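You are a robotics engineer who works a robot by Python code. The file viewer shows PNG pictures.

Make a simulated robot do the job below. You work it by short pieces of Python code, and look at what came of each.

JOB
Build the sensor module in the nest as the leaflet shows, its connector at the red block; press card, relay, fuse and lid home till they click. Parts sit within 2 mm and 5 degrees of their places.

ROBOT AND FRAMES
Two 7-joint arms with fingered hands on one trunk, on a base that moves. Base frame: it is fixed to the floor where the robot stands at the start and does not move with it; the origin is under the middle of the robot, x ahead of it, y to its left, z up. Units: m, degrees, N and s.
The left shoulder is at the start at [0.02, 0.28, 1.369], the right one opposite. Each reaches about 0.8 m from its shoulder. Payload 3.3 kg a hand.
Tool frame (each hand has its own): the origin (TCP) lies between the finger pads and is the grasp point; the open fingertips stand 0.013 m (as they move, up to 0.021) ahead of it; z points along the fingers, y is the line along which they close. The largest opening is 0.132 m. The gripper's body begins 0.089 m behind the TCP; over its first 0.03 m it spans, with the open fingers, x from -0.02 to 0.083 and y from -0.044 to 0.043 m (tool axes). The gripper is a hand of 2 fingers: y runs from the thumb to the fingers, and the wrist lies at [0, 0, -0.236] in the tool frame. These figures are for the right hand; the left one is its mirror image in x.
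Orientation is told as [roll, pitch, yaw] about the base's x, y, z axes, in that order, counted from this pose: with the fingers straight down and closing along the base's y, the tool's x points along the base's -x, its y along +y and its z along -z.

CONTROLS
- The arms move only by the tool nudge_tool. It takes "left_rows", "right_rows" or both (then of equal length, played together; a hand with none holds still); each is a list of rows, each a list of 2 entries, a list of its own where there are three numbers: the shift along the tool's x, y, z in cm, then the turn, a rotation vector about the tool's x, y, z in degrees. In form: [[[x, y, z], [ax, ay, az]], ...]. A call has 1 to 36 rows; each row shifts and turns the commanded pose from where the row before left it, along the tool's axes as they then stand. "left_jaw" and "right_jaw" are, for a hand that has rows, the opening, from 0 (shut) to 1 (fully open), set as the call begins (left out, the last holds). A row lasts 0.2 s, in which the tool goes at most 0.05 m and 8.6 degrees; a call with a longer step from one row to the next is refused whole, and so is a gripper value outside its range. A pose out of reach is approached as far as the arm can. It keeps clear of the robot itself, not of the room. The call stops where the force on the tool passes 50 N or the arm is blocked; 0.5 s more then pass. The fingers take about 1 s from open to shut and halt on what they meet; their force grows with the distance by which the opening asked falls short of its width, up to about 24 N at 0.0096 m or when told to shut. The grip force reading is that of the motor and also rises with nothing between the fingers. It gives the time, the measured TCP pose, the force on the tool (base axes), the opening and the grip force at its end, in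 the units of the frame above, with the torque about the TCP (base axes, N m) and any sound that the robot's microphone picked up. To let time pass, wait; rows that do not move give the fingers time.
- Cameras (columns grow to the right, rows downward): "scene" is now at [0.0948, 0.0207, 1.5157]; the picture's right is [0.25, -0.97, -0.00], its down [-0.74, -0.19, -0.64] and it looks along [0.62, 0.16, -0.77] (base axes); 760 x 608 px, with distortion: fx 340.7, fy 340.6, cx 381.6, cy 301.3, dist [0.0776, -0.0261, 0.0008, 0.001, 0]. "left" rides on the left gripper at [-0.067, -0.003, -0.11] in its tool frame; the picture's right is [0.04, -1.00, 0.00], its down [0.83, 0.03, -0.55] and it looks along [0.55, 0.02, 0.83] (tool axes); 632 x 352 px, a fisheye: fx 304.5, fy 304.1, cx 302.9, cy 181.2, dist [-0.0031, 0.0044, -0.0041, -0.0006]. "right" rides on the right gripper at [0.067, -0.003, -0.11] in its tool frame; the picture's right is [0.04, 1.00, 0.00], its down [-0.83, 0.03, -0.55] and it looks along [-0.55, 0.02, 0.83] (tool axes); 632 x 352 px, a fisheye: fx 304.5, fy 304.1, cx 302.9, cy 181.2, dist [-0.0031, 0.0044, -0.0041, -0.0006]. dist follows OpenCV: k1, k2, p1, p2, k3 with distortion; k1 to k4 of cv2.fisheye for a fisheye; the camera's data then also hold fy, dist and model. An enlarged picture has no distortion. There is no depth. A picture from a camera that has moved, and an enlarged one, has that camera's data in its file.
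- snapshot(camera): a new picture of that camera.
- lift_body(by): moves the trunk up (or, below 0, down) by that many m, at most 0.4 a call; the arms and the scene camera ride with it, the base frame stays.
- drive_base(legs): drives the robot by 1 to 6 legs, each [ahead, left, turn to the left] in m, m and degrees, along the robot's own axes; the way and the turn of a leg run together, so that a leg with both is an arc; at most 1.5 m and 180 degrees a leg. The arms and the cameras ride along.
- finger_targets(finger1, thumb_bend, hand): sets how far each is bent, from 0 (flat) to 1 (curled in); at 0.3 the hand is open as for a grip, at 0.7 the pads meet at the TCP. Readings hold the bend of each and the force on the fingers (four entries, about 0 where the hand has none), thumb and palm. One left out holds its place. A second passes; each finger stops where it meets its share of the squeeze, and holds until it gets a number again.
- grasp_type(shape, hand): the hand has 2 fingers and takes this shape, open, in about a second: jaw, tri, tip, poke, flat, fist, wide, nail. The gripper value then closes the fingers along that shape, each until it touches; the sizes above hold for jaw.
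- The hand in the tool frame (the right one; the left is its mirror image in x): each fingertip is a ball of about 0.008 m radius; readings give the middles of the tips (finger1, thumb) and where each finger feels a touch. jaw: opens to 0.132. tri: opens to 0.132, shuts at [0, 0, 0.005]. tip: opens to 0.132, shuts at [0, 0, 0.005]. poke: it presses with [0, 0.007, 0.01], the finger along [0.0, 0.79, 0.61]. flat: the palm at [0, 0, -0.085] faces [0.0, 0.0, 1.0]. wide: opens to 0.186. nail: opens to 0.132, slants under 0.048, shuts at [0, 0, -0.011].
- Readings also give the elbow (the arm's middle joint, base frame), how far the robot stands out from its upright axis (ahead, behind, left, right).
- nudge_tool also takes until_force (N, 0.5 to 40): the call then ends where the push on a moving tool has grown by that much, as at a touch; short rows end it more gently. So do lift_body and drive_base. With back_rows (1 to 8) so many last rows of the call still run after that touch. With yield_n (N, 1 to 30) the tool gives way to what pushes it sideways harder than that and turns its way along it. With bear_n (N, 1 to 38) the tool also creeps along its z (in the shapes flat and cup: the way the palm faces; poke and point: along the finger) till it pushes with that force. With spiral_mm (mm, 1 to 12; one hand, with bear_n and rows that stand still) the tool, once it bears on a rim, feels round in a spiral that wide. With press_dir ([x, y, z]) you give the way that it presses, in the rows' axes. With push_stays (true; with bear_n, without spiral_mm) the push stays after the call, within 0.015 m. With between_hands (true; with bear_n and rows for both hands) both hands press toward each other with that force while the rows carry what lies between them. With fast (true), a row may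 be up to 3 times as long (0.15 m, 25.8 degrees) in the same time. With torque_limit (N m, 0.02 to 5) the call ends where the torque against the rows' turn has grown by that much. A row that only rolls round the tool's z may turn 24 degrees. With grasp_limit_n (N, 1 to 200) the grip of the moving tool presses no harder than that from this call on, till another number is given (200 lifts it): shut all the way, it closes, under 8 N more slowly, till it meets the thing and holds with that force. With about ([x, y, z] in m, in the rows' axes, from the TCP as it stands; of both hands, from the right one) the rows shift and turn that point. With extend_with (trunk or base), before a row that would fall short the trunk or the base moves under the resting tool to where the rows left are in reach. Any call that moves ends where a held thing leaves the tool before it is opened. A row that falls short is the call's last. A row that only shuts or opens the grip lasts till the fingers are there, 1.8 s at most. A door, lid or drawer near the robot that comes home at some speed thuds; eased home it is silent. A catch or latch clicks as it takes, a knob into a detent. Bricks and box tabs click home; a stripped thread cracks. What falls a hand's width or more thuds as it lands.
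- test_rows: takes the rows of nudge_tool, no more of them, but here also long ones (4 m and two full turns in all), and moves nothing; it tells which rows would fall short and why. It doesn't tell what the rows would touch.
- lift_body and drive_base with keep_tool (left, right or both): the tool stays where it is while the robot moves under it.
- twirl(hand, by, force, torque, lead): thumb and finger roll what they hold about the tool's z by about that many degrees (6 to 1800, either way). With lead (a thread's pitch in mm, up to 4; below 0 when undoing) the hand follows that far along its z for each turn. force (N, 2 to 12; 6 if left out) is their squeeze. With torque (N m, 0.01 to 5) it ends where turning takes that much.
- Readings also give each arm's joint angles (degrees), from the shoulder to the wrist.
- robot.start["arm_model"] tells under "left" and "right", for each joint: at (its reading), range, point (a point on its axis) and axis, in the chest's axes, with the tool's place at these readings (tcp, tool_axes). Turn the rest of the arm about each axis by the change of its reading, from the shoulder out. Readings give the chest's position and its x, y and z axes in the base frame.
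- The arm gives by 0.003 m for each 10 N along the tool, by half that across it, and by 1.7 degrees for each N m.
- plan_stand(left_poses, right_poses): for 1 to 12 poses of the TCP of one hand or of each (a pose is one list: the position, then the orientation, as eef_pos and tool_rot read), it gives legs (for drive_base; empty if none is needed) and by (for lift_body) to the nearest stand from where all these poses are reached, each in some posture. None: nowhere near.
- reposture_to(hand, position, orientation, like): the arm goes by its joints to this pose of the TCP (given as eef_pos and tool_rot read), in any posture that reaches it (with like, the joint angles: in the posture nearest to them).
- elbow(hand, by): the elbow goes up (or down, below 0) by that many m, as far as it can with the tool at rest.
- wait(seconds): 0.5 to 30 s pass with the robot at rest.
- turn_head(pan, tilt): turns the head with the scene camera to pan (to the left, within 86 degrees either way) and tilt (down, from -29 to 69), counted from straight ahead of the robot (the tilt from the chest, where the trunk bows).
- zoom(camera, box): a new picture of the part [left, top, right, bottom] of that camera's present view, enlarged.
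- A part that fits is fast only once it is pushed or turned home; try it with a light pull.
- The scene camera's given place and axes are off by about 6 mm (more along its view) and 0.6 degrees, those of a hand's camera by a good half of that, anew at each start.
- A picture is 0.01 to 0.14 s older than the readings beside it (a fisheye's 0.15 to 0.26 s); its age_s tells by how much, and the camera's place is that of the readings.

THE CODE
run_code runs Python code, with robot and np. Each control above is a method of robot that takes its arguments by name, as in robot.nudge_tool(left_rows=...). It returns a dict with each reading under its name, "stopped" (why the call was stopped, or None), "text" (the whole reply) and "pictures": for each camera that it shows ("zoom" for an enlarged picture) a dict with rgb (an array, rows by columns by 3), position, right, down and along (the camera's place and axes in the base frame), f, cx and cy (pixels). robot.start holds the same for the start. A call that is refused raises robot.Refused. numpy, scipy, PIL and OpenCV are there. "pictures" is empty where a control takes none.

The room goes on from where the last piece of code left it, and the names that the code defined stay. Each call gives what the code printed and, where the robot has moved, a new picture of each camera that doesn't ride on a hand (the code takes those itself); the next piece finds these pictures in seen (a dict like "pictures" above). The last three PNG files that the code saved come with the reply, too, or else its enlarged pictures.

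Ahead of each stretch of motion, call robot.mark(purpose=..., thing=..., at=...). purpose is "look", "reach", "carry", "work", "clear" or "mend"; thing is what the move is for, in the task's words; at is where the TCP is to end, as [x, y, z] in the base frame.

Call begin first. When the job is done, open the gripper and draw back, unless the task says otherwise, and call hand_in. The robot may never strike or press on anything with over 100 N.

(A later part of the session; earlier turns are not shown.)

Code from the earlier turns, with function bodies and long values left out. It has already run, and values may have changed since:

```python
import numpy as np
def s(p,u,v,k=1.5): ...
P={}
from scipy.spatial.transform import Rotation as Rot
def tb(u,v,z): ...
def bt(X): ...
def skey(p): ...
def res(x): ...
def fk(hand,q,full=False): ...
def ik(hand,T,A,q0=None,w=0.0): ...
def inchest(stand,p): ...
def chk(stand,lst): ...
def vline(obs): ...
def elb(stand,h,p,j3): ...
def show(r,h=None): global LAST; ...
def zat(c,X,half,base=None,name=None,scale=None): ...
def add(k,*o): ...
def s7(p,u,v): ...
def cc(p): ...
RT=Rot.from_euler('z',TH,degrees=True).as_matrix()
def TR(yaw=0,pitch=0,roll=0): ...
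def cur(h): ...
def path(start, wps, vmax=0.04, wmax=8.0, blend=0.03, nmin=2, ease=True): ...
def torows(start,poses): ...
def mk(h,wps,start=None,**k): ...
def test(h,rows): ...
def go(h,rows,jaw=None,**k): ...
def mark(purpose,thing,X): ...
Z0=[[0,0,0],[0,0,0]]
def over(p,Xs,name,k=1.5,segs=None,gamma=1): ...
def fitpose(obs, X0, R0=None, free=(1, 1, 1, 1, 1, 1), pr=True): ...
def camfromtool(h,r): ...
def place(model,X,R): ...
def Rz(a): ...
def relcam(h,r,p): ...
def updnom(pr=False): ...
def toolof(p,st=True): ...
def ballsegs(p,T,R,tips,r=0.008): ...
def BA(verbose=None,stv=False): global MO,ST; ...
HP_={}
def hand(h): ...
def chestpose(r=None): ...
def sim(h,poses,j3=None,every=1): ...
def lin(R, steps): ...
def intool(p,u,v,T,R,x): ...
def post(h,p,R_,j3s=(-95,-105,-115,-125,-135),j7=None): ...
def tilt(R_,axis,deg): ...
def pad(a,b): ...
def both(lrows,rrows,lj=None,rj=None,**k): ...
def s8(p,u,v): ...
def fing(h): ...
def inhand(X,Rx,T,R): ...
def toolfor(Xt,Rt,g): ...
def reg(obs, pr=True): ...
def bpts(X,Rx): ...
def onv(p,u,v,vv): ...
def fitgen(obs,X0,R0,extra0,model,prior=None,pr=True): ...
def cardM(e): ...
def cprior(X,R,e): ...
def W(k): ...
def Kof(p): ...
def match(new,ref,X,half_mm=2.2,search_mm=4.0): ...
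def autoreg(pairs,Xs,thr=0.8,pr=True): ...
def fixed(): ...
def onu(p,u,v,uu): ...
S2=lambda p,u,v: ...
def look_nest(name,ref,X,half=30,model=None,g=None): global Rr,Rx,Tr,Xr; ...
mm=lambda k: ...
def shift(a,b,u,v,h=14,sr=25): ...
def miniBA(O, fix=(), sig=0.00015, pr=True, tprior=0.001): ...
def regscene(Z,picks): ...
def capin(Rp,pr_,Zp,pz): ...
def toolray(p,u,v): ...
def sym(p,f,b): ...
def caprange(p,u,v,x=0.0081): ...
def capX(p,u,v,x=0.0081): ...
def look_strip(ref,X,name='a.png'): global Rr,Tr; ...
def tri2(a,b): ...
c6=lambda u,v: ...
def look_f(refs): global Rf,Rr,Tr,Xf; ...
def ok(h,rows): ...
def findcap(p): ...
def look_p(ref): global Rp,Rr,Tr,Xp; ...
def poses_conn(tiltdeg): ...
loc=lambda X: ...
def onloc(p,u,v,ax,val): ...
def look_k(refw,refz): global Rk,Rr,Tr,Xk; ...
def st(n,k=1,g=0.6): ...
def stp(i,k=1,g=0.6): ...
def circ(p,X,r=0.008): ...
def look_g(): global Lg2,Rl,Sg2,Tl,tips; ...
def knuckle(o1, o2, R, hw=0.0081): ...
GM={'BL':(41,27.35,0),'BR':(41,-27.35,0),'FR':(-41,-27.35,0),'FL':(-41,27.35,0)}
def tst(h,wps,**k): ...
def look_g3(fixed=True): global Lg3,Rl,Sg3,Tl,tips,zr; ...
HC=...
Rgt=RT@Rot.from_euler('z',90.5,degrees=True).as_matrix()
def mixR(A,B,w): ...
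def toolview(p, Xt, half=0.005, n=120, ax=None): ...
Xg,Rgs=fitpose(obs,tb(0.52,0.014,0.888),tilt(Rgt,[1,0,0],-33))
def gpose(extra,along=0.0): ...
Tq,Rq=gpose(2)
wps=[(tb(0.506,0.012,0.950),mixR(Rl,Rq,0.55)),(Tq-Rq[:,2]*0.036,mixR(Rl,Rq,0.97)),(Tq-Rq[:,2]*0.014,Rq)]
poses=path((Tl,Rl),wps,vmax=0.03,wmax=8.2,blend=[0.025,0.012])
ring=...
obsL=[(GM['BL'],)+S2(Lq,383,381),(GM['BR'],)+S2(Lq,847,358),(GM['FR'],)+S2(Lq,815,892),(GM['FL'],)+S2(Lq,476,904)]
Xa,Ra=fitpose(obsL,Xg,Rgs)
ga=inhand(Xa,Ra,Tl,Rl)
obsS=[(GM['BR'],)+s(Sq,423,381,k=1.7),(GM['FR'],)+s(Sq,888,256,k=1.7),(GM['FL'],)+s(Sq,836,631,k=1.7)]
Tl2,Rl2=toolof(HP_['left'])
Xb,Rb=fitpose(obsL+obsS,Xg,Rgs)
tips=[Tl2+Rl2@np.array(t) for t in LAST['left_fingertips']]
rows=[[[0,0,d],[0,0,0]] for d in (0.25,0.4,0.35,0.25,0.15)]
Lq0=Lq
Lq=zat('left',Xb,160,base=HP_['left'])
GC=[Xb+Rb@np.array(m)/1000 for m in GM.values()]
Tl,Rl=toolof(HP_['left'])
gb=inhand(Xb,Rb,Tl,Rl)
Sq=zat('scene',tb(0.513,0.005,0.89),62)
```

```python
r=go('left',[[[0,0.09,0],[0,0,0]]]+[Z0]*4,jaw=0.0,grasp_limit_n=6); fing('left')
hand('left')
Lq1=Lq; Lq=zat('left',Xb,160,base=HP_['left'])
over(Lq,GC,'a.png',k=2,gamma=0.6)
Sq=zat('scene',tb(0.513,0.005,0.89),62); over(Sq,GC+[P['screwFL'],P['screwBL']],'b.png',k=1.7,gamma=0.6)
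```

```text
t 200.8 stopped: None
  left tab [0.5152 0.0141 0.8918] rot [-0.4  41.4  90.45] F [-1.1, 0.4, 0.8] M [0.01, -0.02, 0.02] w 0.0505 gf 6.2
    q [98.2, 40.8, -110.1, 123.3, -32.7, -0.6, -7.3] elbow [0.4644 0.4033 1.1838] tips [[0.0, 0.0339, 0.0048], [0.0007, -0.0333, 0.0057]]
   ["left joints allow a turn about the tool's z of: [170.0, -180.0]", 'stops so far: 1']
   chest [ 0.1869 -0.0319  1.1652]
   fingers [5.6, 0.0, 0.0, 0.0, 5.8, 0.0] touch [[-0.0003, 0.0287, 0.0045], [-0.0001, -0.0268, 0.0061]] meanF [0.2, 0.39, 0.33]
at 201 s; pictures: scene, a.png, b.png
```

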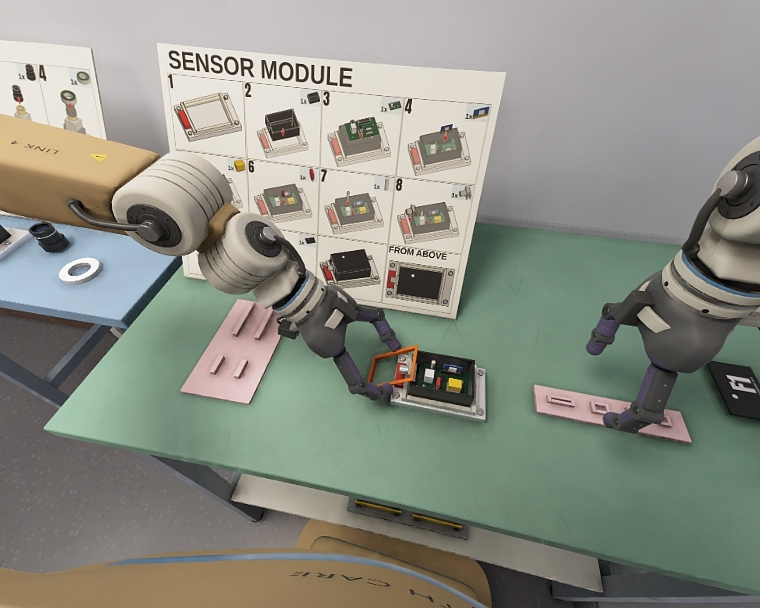

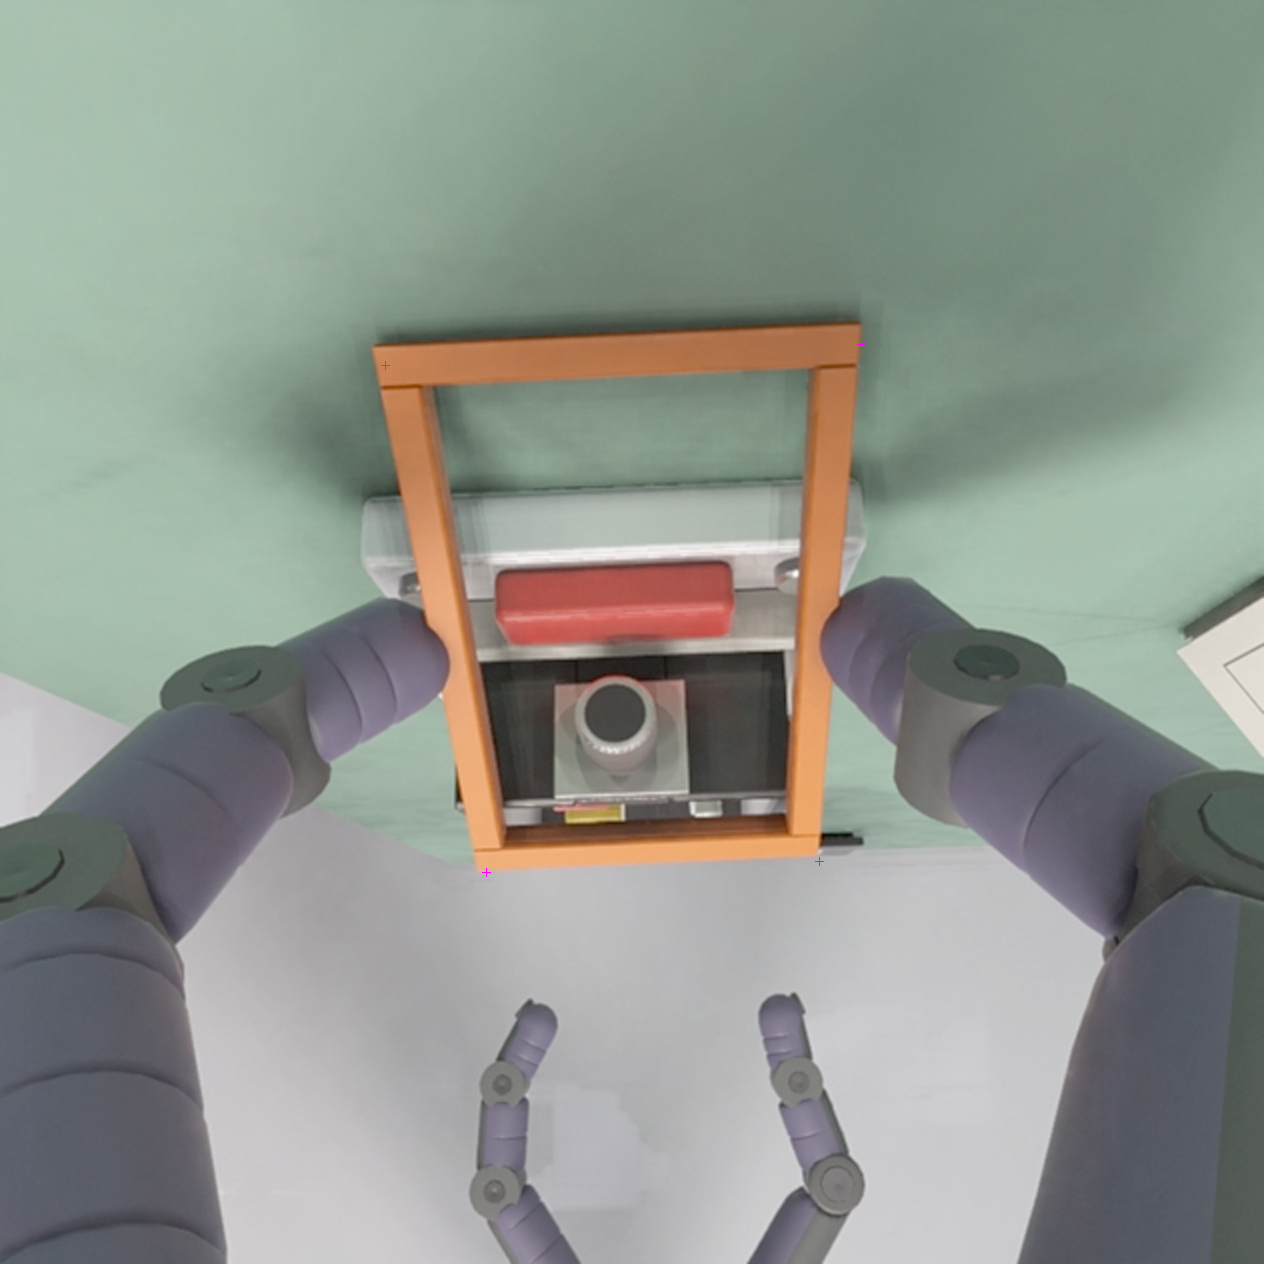

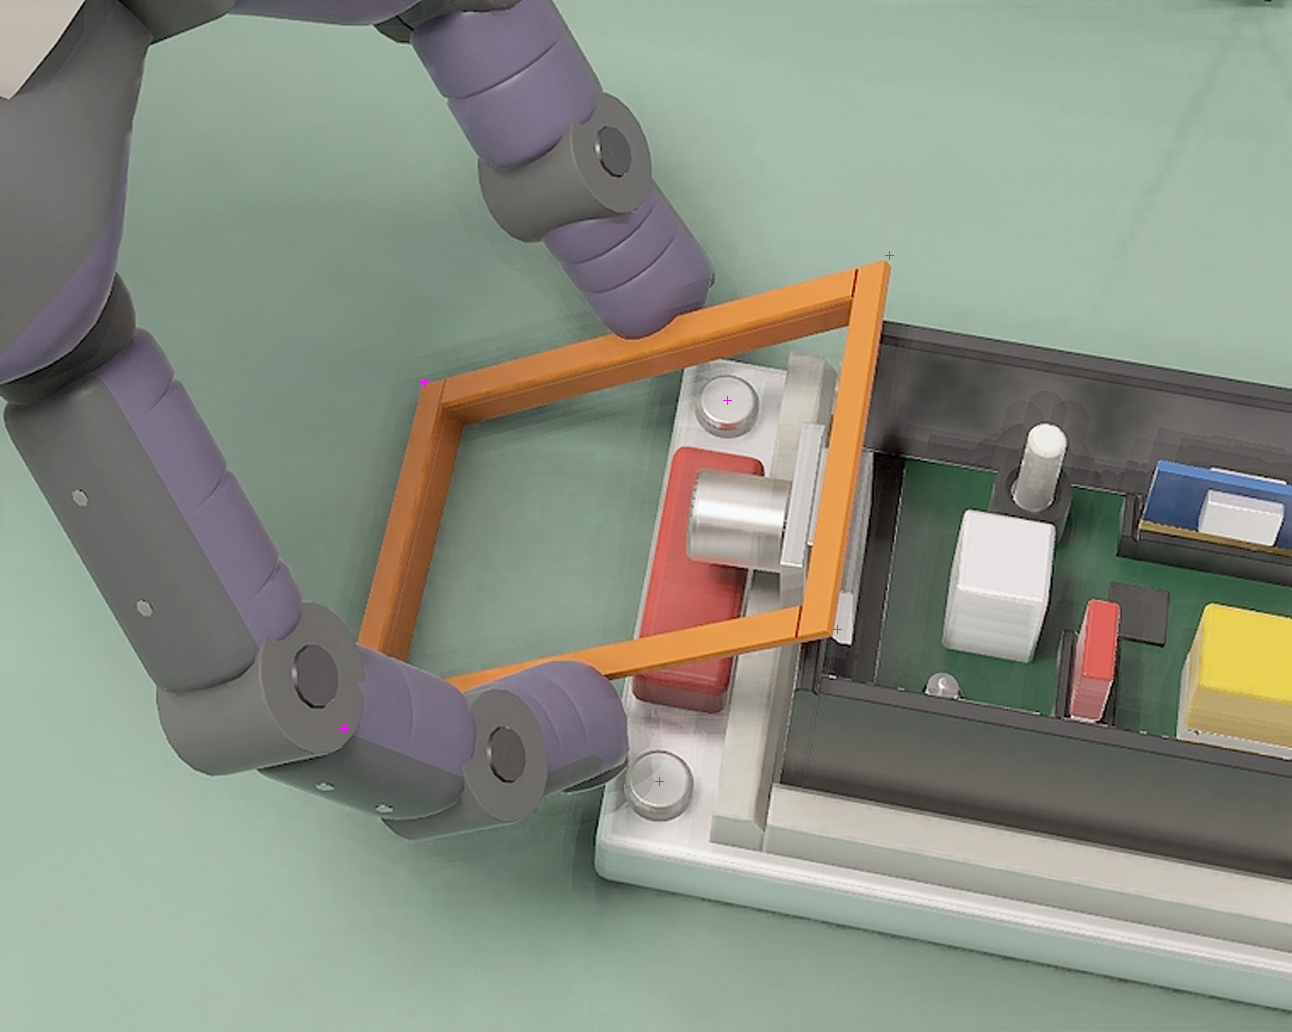

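```python
obsL=[(GM['BL'],)+S2(Lq,374,346),(GM['BR'],)+S2(Lq,861,322),(GM['FR'],)+S2(Lq,821,853),(GM['FL'],)+S2(Lq,477,871)]
autoreg((Lq,Lq1),[P['screwFL'],P['screwBL'],tb(0.5125,-0.001,0.897),tb(0.502,-0.0145,0.888),tb(0.523,-0.0145,0.888),tb(0.495,0.002,0.876),tb(0.53,0.002,0.876)])
Tl,Rl=toolof(HP_['left']); Xa,Ra=fitpose(obsL,Xb,Rb); gg=inhand(Xa,Ra,Tl,Rl); print(gg[0]*1000,Rot.from_matrix(gg[1]).as_euler('xyz',degrees=True))
Xseat=tb(0.5126,-0.0589,0.9077)
Tp,Rp=toolfor(Xseat,Rgt,gg); print(bt(Tp)*1000,Rot.from_matrix(RT.T@Rp@TR(90).T@RT).as_euler('xyz',degrees=True))
wps=[(Tl+RT@np.array([0,0.003,0.022]),mixR(Rl,Rp,0.1)),(tb(0.5135,-0.002,0.935),mixR(Rl,Rp,0.75)),(Tp+RT@np.array([0,0.003,0.022]),Rp),(Tp+[0,0,0.0105],Rp)]
poses=path((Tl,Rl),wps,vmax=0.014,wmax=5.0,blend=[0.012,0.02,0.008])
LIP=np.array([np.array(a)*(1-t)+np.array(b)*t for a,b in (((37.7,24,-5.5),(-37.7,24,-5.5)),((37.7,-24,-5.5),(-37.7,-24,-5.5)),((37.7,24,-5.5),(37.7,-24,-5.5))) for t in np.linspace(0,1,40)])/1000
def clr(p_,R_):
    Q=np.array([bt(p_+R_@(gg[0]+gg[1]@m)) for m in LIP])*1000; m=Q[:,1]<-18
    return round(Q[m,2].min()-906.3,1) if m.any() else None
print([clr(*x) for x in poses])
rows=torows((Tl,Rl),poses)
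mark('carry','gasket',Tp)
if ok('left',rows):
    r=go('left',rows+[Z0]*2); fing('left')
    hand('left'); hand('right')
    Lh=zat('left',tb(0.5125,-0.0587,0.910),135,base=HP_['left']); Rh=zat('right',tb(0.513,-0.058,0.908),55,base=HP_['right']); Sh=zat('scene',tb(0.513,-0.058,0.90),62)
    Tl,Rl=toolof(HP_['left']); GCn=[Tl+Rl@(gg[0]+gg[1]@np.array(m)/1000) for m in GM.values()]
    over(Lh,GCn+list(HC.values()),'a.png',k=2,gamma=0.55); over(Rh,GCn+list(HC.values()),'b.png',k=2,gamma=0.55); over(Sh,GCn+list(HC.values()),'c.png',k=1.7,gamma=0.55)
```

```text
autoreg left 5 pts rms 0.121 [-0.18 -1.93  0.76] [-0.4 -0.3 -0.1]
pose tab [515.3  11.3 890.3] rpy [ 1.21 40.09 90.71] res [0.05 0.13 0.35 0.31]
[-0.9618 -0.0568  2.508 ] [-178.5316    1.3787  179.8379]
[512.4835 -59.802  910.228 ] [-1.3745 -1.4723  0.3379]
[np.float64(2.6), np.float64(8.3), np.float64(15.6), np.float64(20.9), np.float64(20.3), np.float64(20.7), np.float64(20.5), np.float64(20.3), np.float64(20.2), np.float64(20.1), np.float64(19.7), np.float64(18.3), np.float64(17.6), np.float64(17.0), np.float64(12.6), np.float64(8.0), np.float64(6.4)]
17 rows: every row is in reach
t 202.0 stopped: stopped in row 4 (left hand): the held thing left the tool; the commanded pose is now the measured one
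  left tab [0.5162 0.0165 0.9029] rot [-0.7  39.9  90.35] F [-0.4, 1.0, 0.7] M [-0.04, 0.01, -0.07] w 0.0276 gf 0.1
    q [100.5, 40.2, -108.9, 124.1, -35.4, 0.1, -4.4] elbow [0.4679 0.4008 1.1909] tips [[0.0003, 0.0207, 0.0049], [-0.0003, -0.021, 0.0045]]
   ["left joints allow a turn about the tool's z of: [170.0, -180.0]", 'stops so far: 1', 'stopped in row 4 (left hand): the held thing left the tool; the commanded pose is now the measured one']
   chest [ 0.1869 -0.0313  1.1652]
   fingers [1.3, 0.0, 0.1, 0.0, 0.0, 0.1] touch [[0.0009, 0.0205, 0.014], None] meanF None
at 202 s; pictures: scene, a.png, b.png, c.png
```

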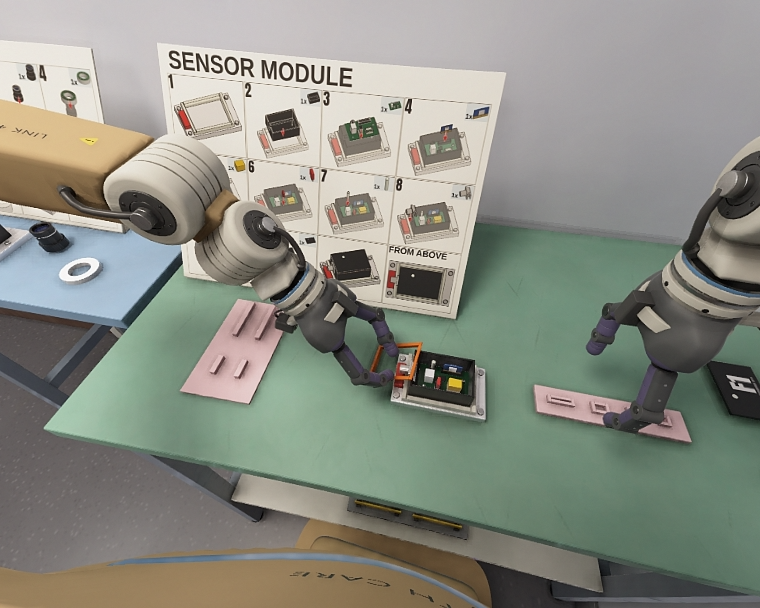

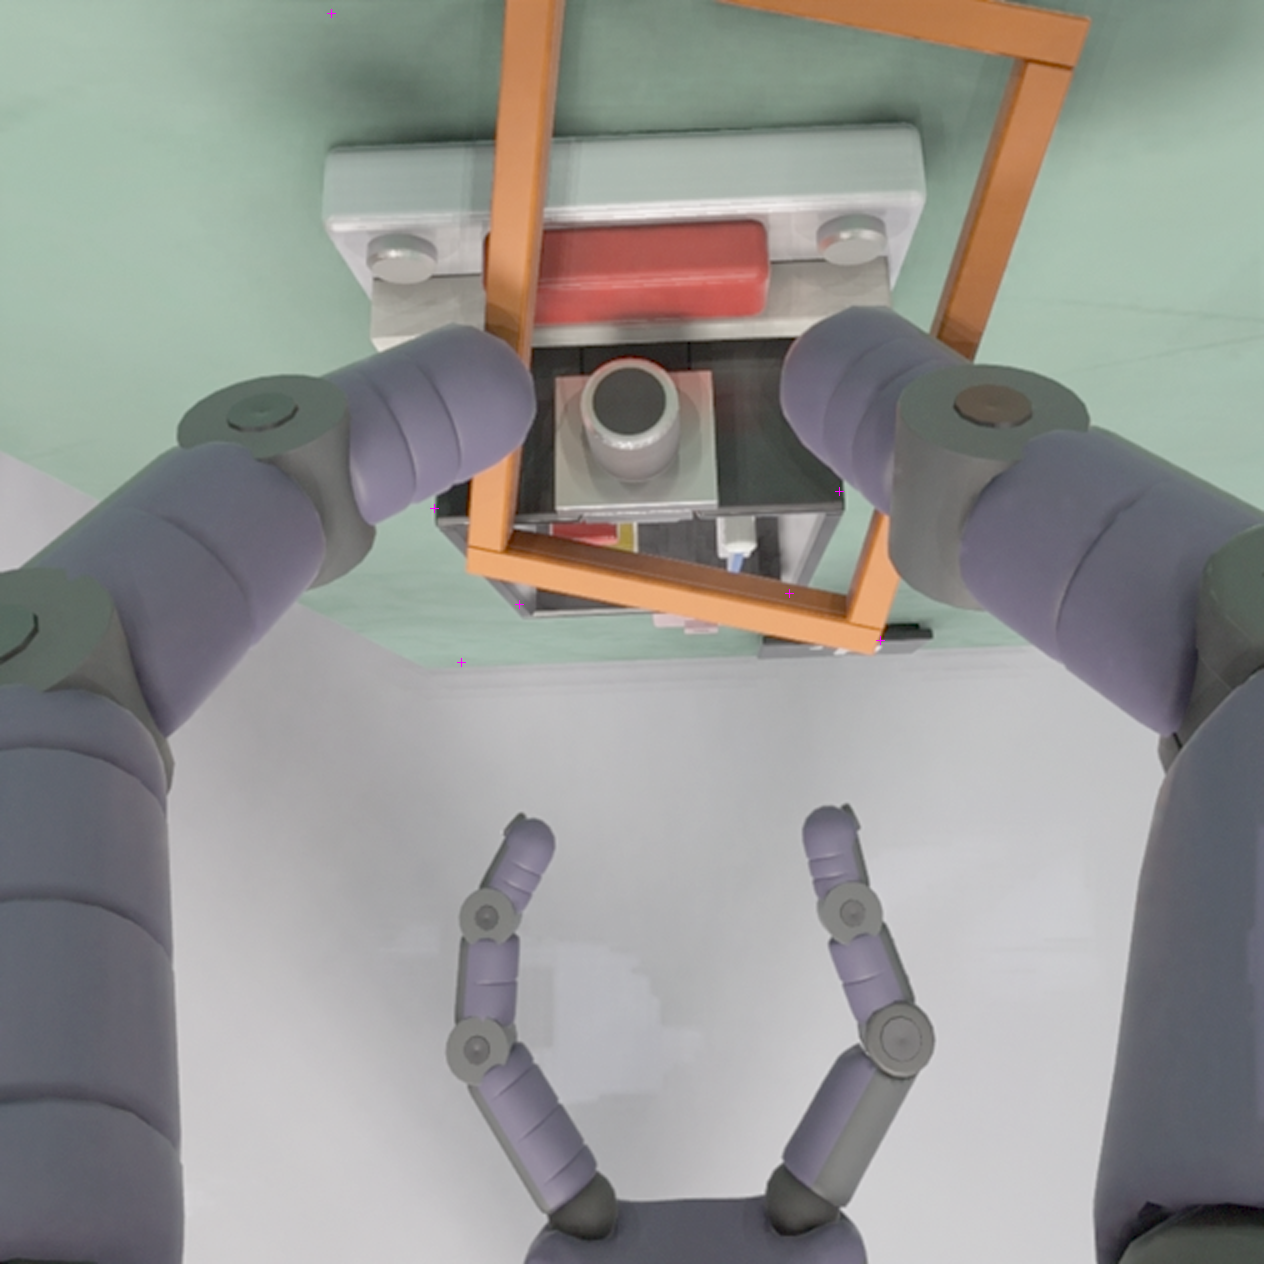

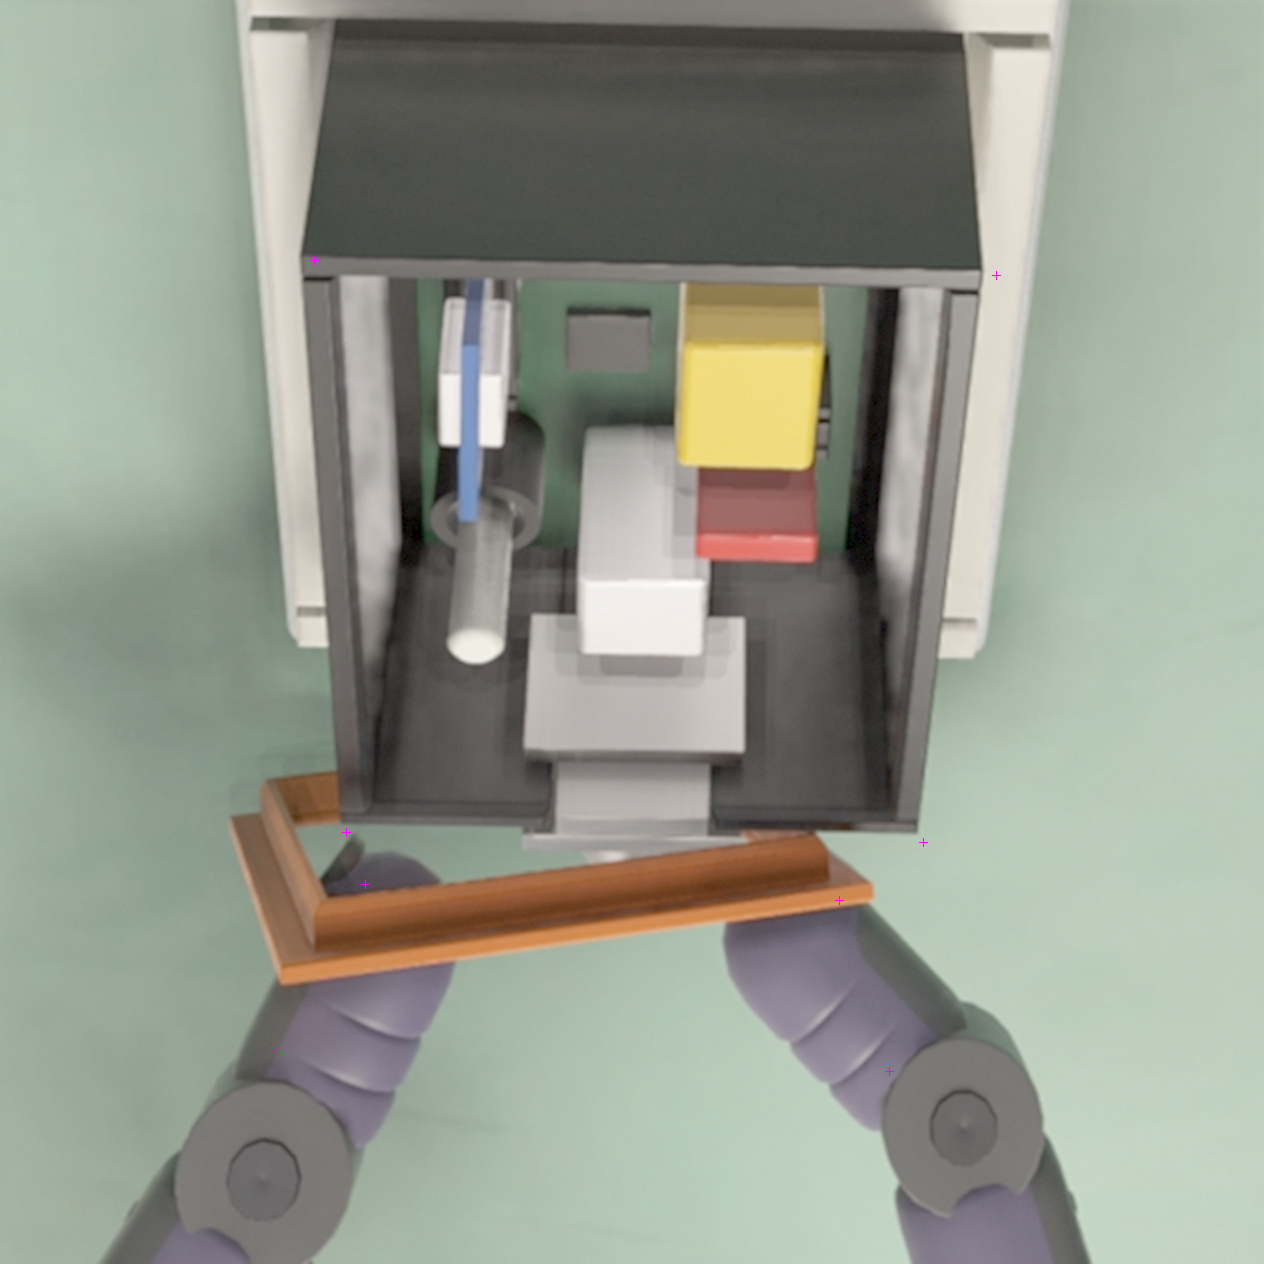

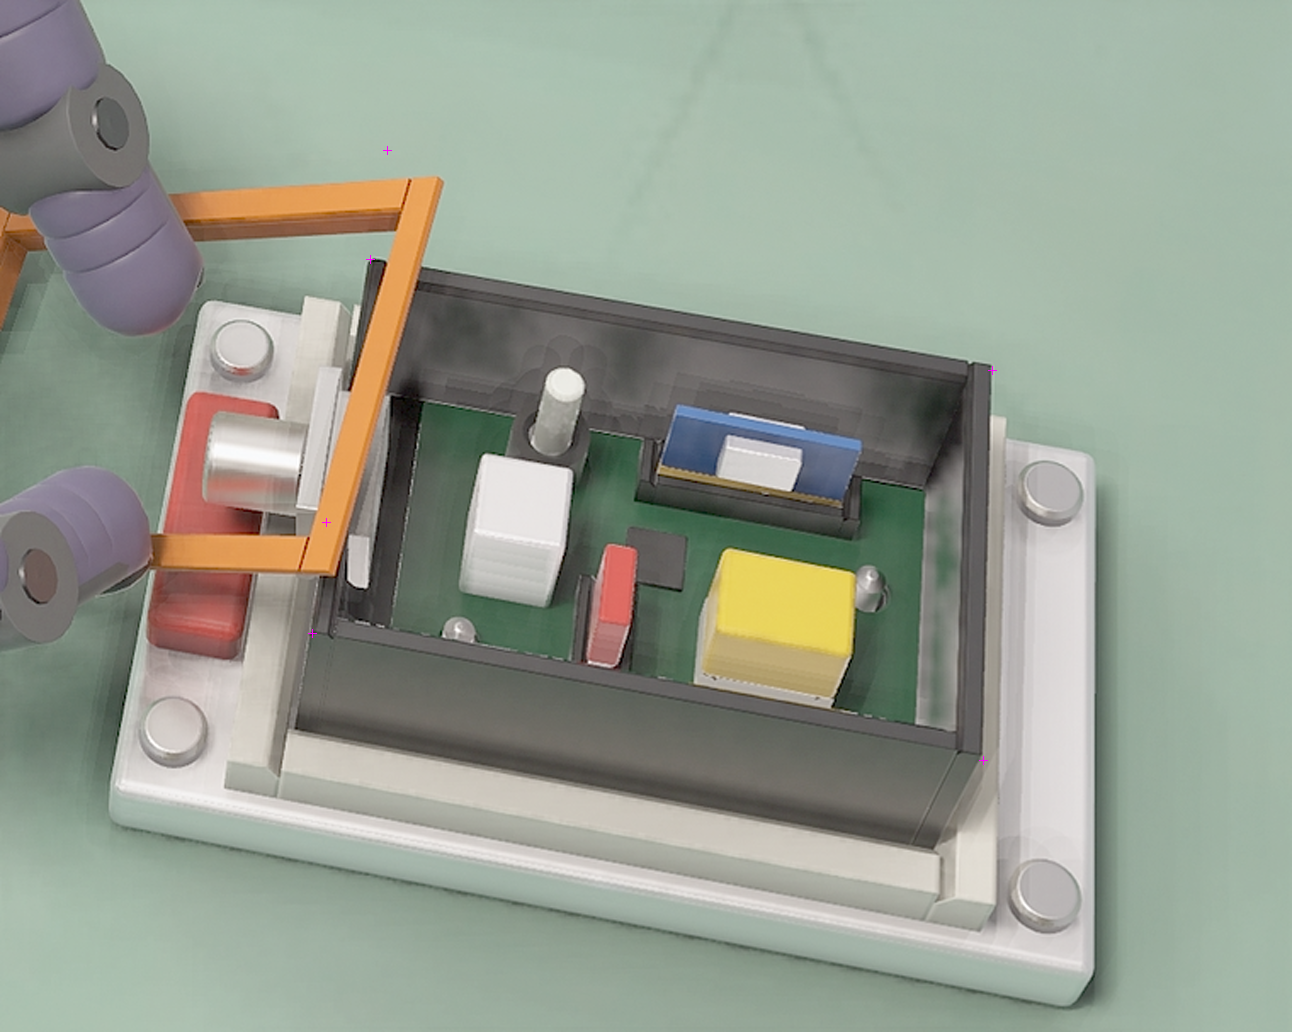

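```python
hand('left'); hand('right')
Sq=zat('scene',tb(0.520,0.005,0.89),66); over(Sq,[P['screwFL'],P['screwBL']],'a.png',k=1.7,gamma=0.6)
Lq=zat('left',tb(0.522,0.010,0.89),160,base=HP_['left']); over(Lq,[P['screwFL'],P['screwBL']],'b.png',k=2,gamma=0.6)
Ll=zat('left',tb(0.597,-0.456,0.866),26,base=HP_['left']); over(Ll,[],'c.png',k=2,gamma=0.6)
```

```text
at 203 s; pictures: a.png, b.png, c.png
```

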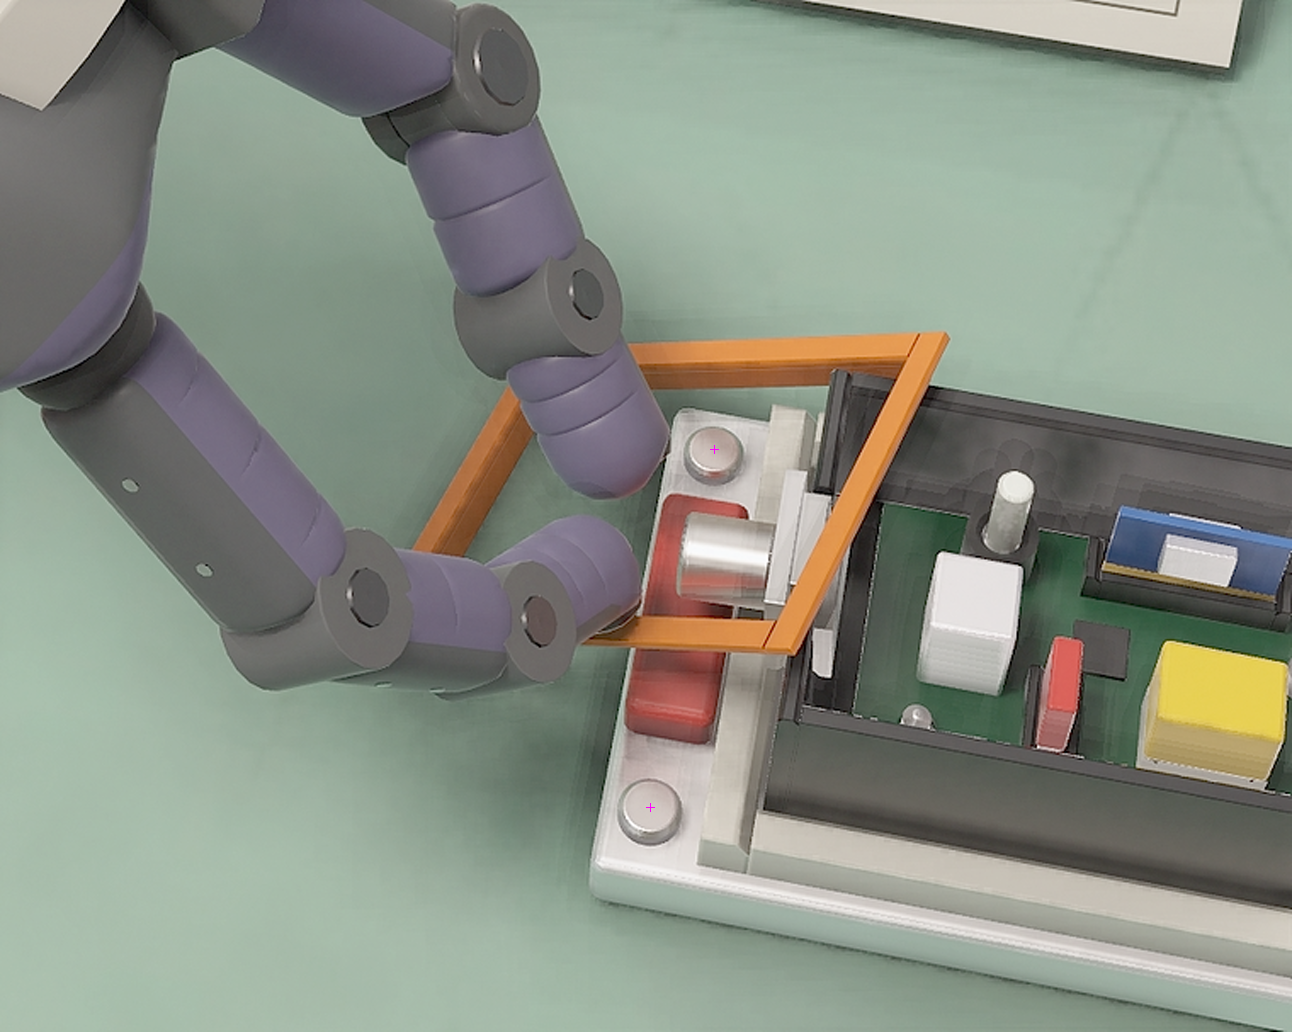

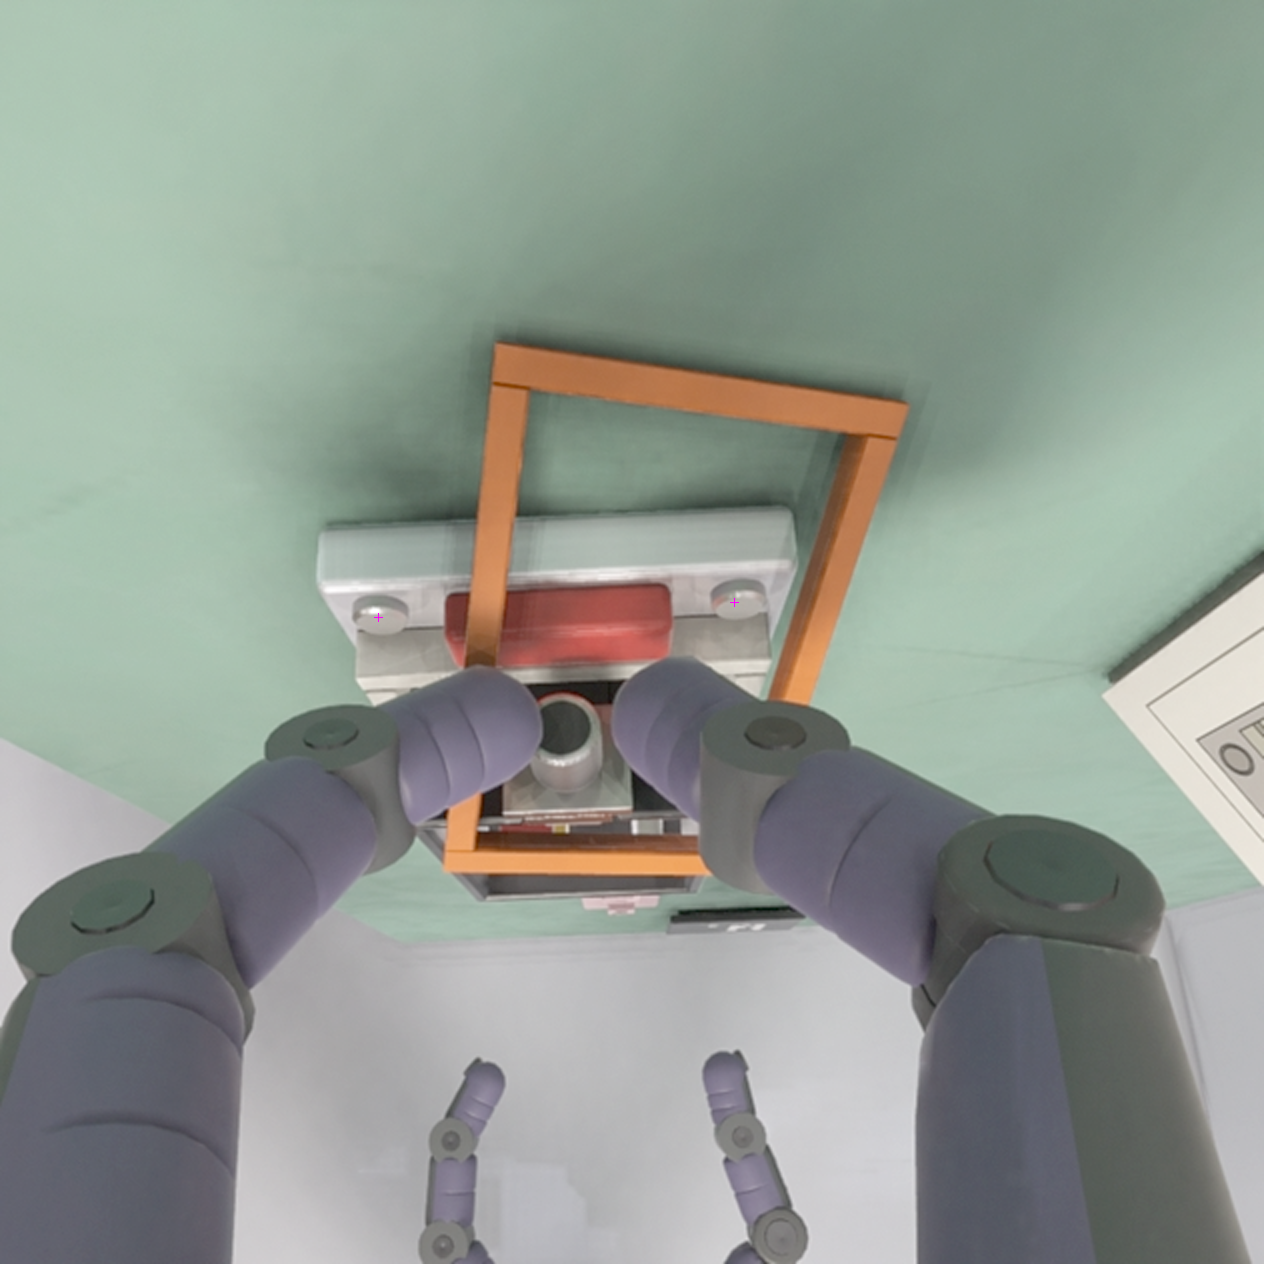

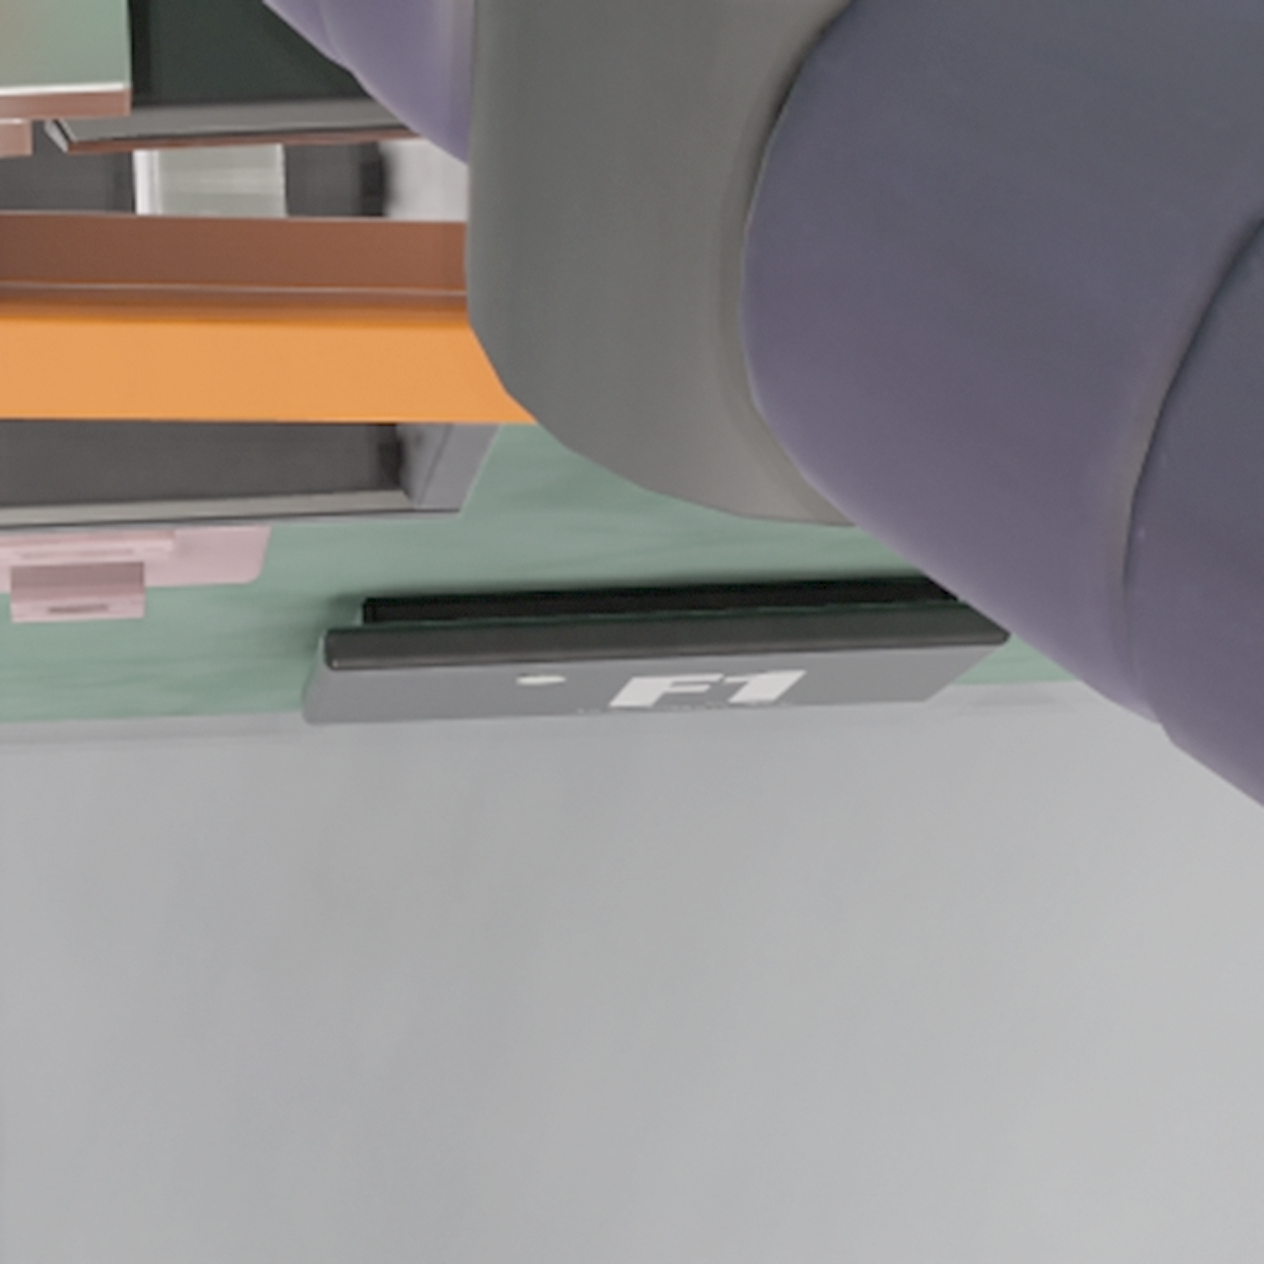

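```python
r=robot.wait(seconds=0.5); show(r,'left'); fing('left')
hand('left')
Lq=zat('left',tb(0.522,0.010,0.89),160,base=HP_['left'])
Sq=zat('scene',tb(0.520,0.005,0.89),66); over(Sq,[P['screwFL'],P['screwBL']],'a.png',k=1.7,gamma=0.6)
over(Lq,[P['screwFL'],P['screwBL']],'b.png',k=2,gamma=0.6)
Rh=zat('right',tb(0.522,-0.02,0.90),50); over(Rh,[],'c.png',k=2,gamma=0.55)
```

```text
t 203.4 stopped: None
  left tab [0.5162 0.0159 0.903 ] rot [-0.7  39.9  90.35] F [0.2, -1.2, -0.6] M [-0.01, -0.04, -0.01] w 0.0 gf 6.1
    q [100.5, 40.2, -109.0, 124.2, -35.4, 0.0, -4.4] elbow [0.4679 0.4008 1.1909] tips [[0.0, 0.0086, 0.0058], [0.0004, -0.0057, 0.0052]]
   ['stops so far: 1']
   chest [ 0.1869 -0.0319  1.1652]
   fingers [0.0, 0.0, 0.0, 0.1, 0.0, 0.0] touch None meanF [-0.06, -0.03, -0.67]
at 203 s; pictures: scene, a.png, b.png, c.png
```

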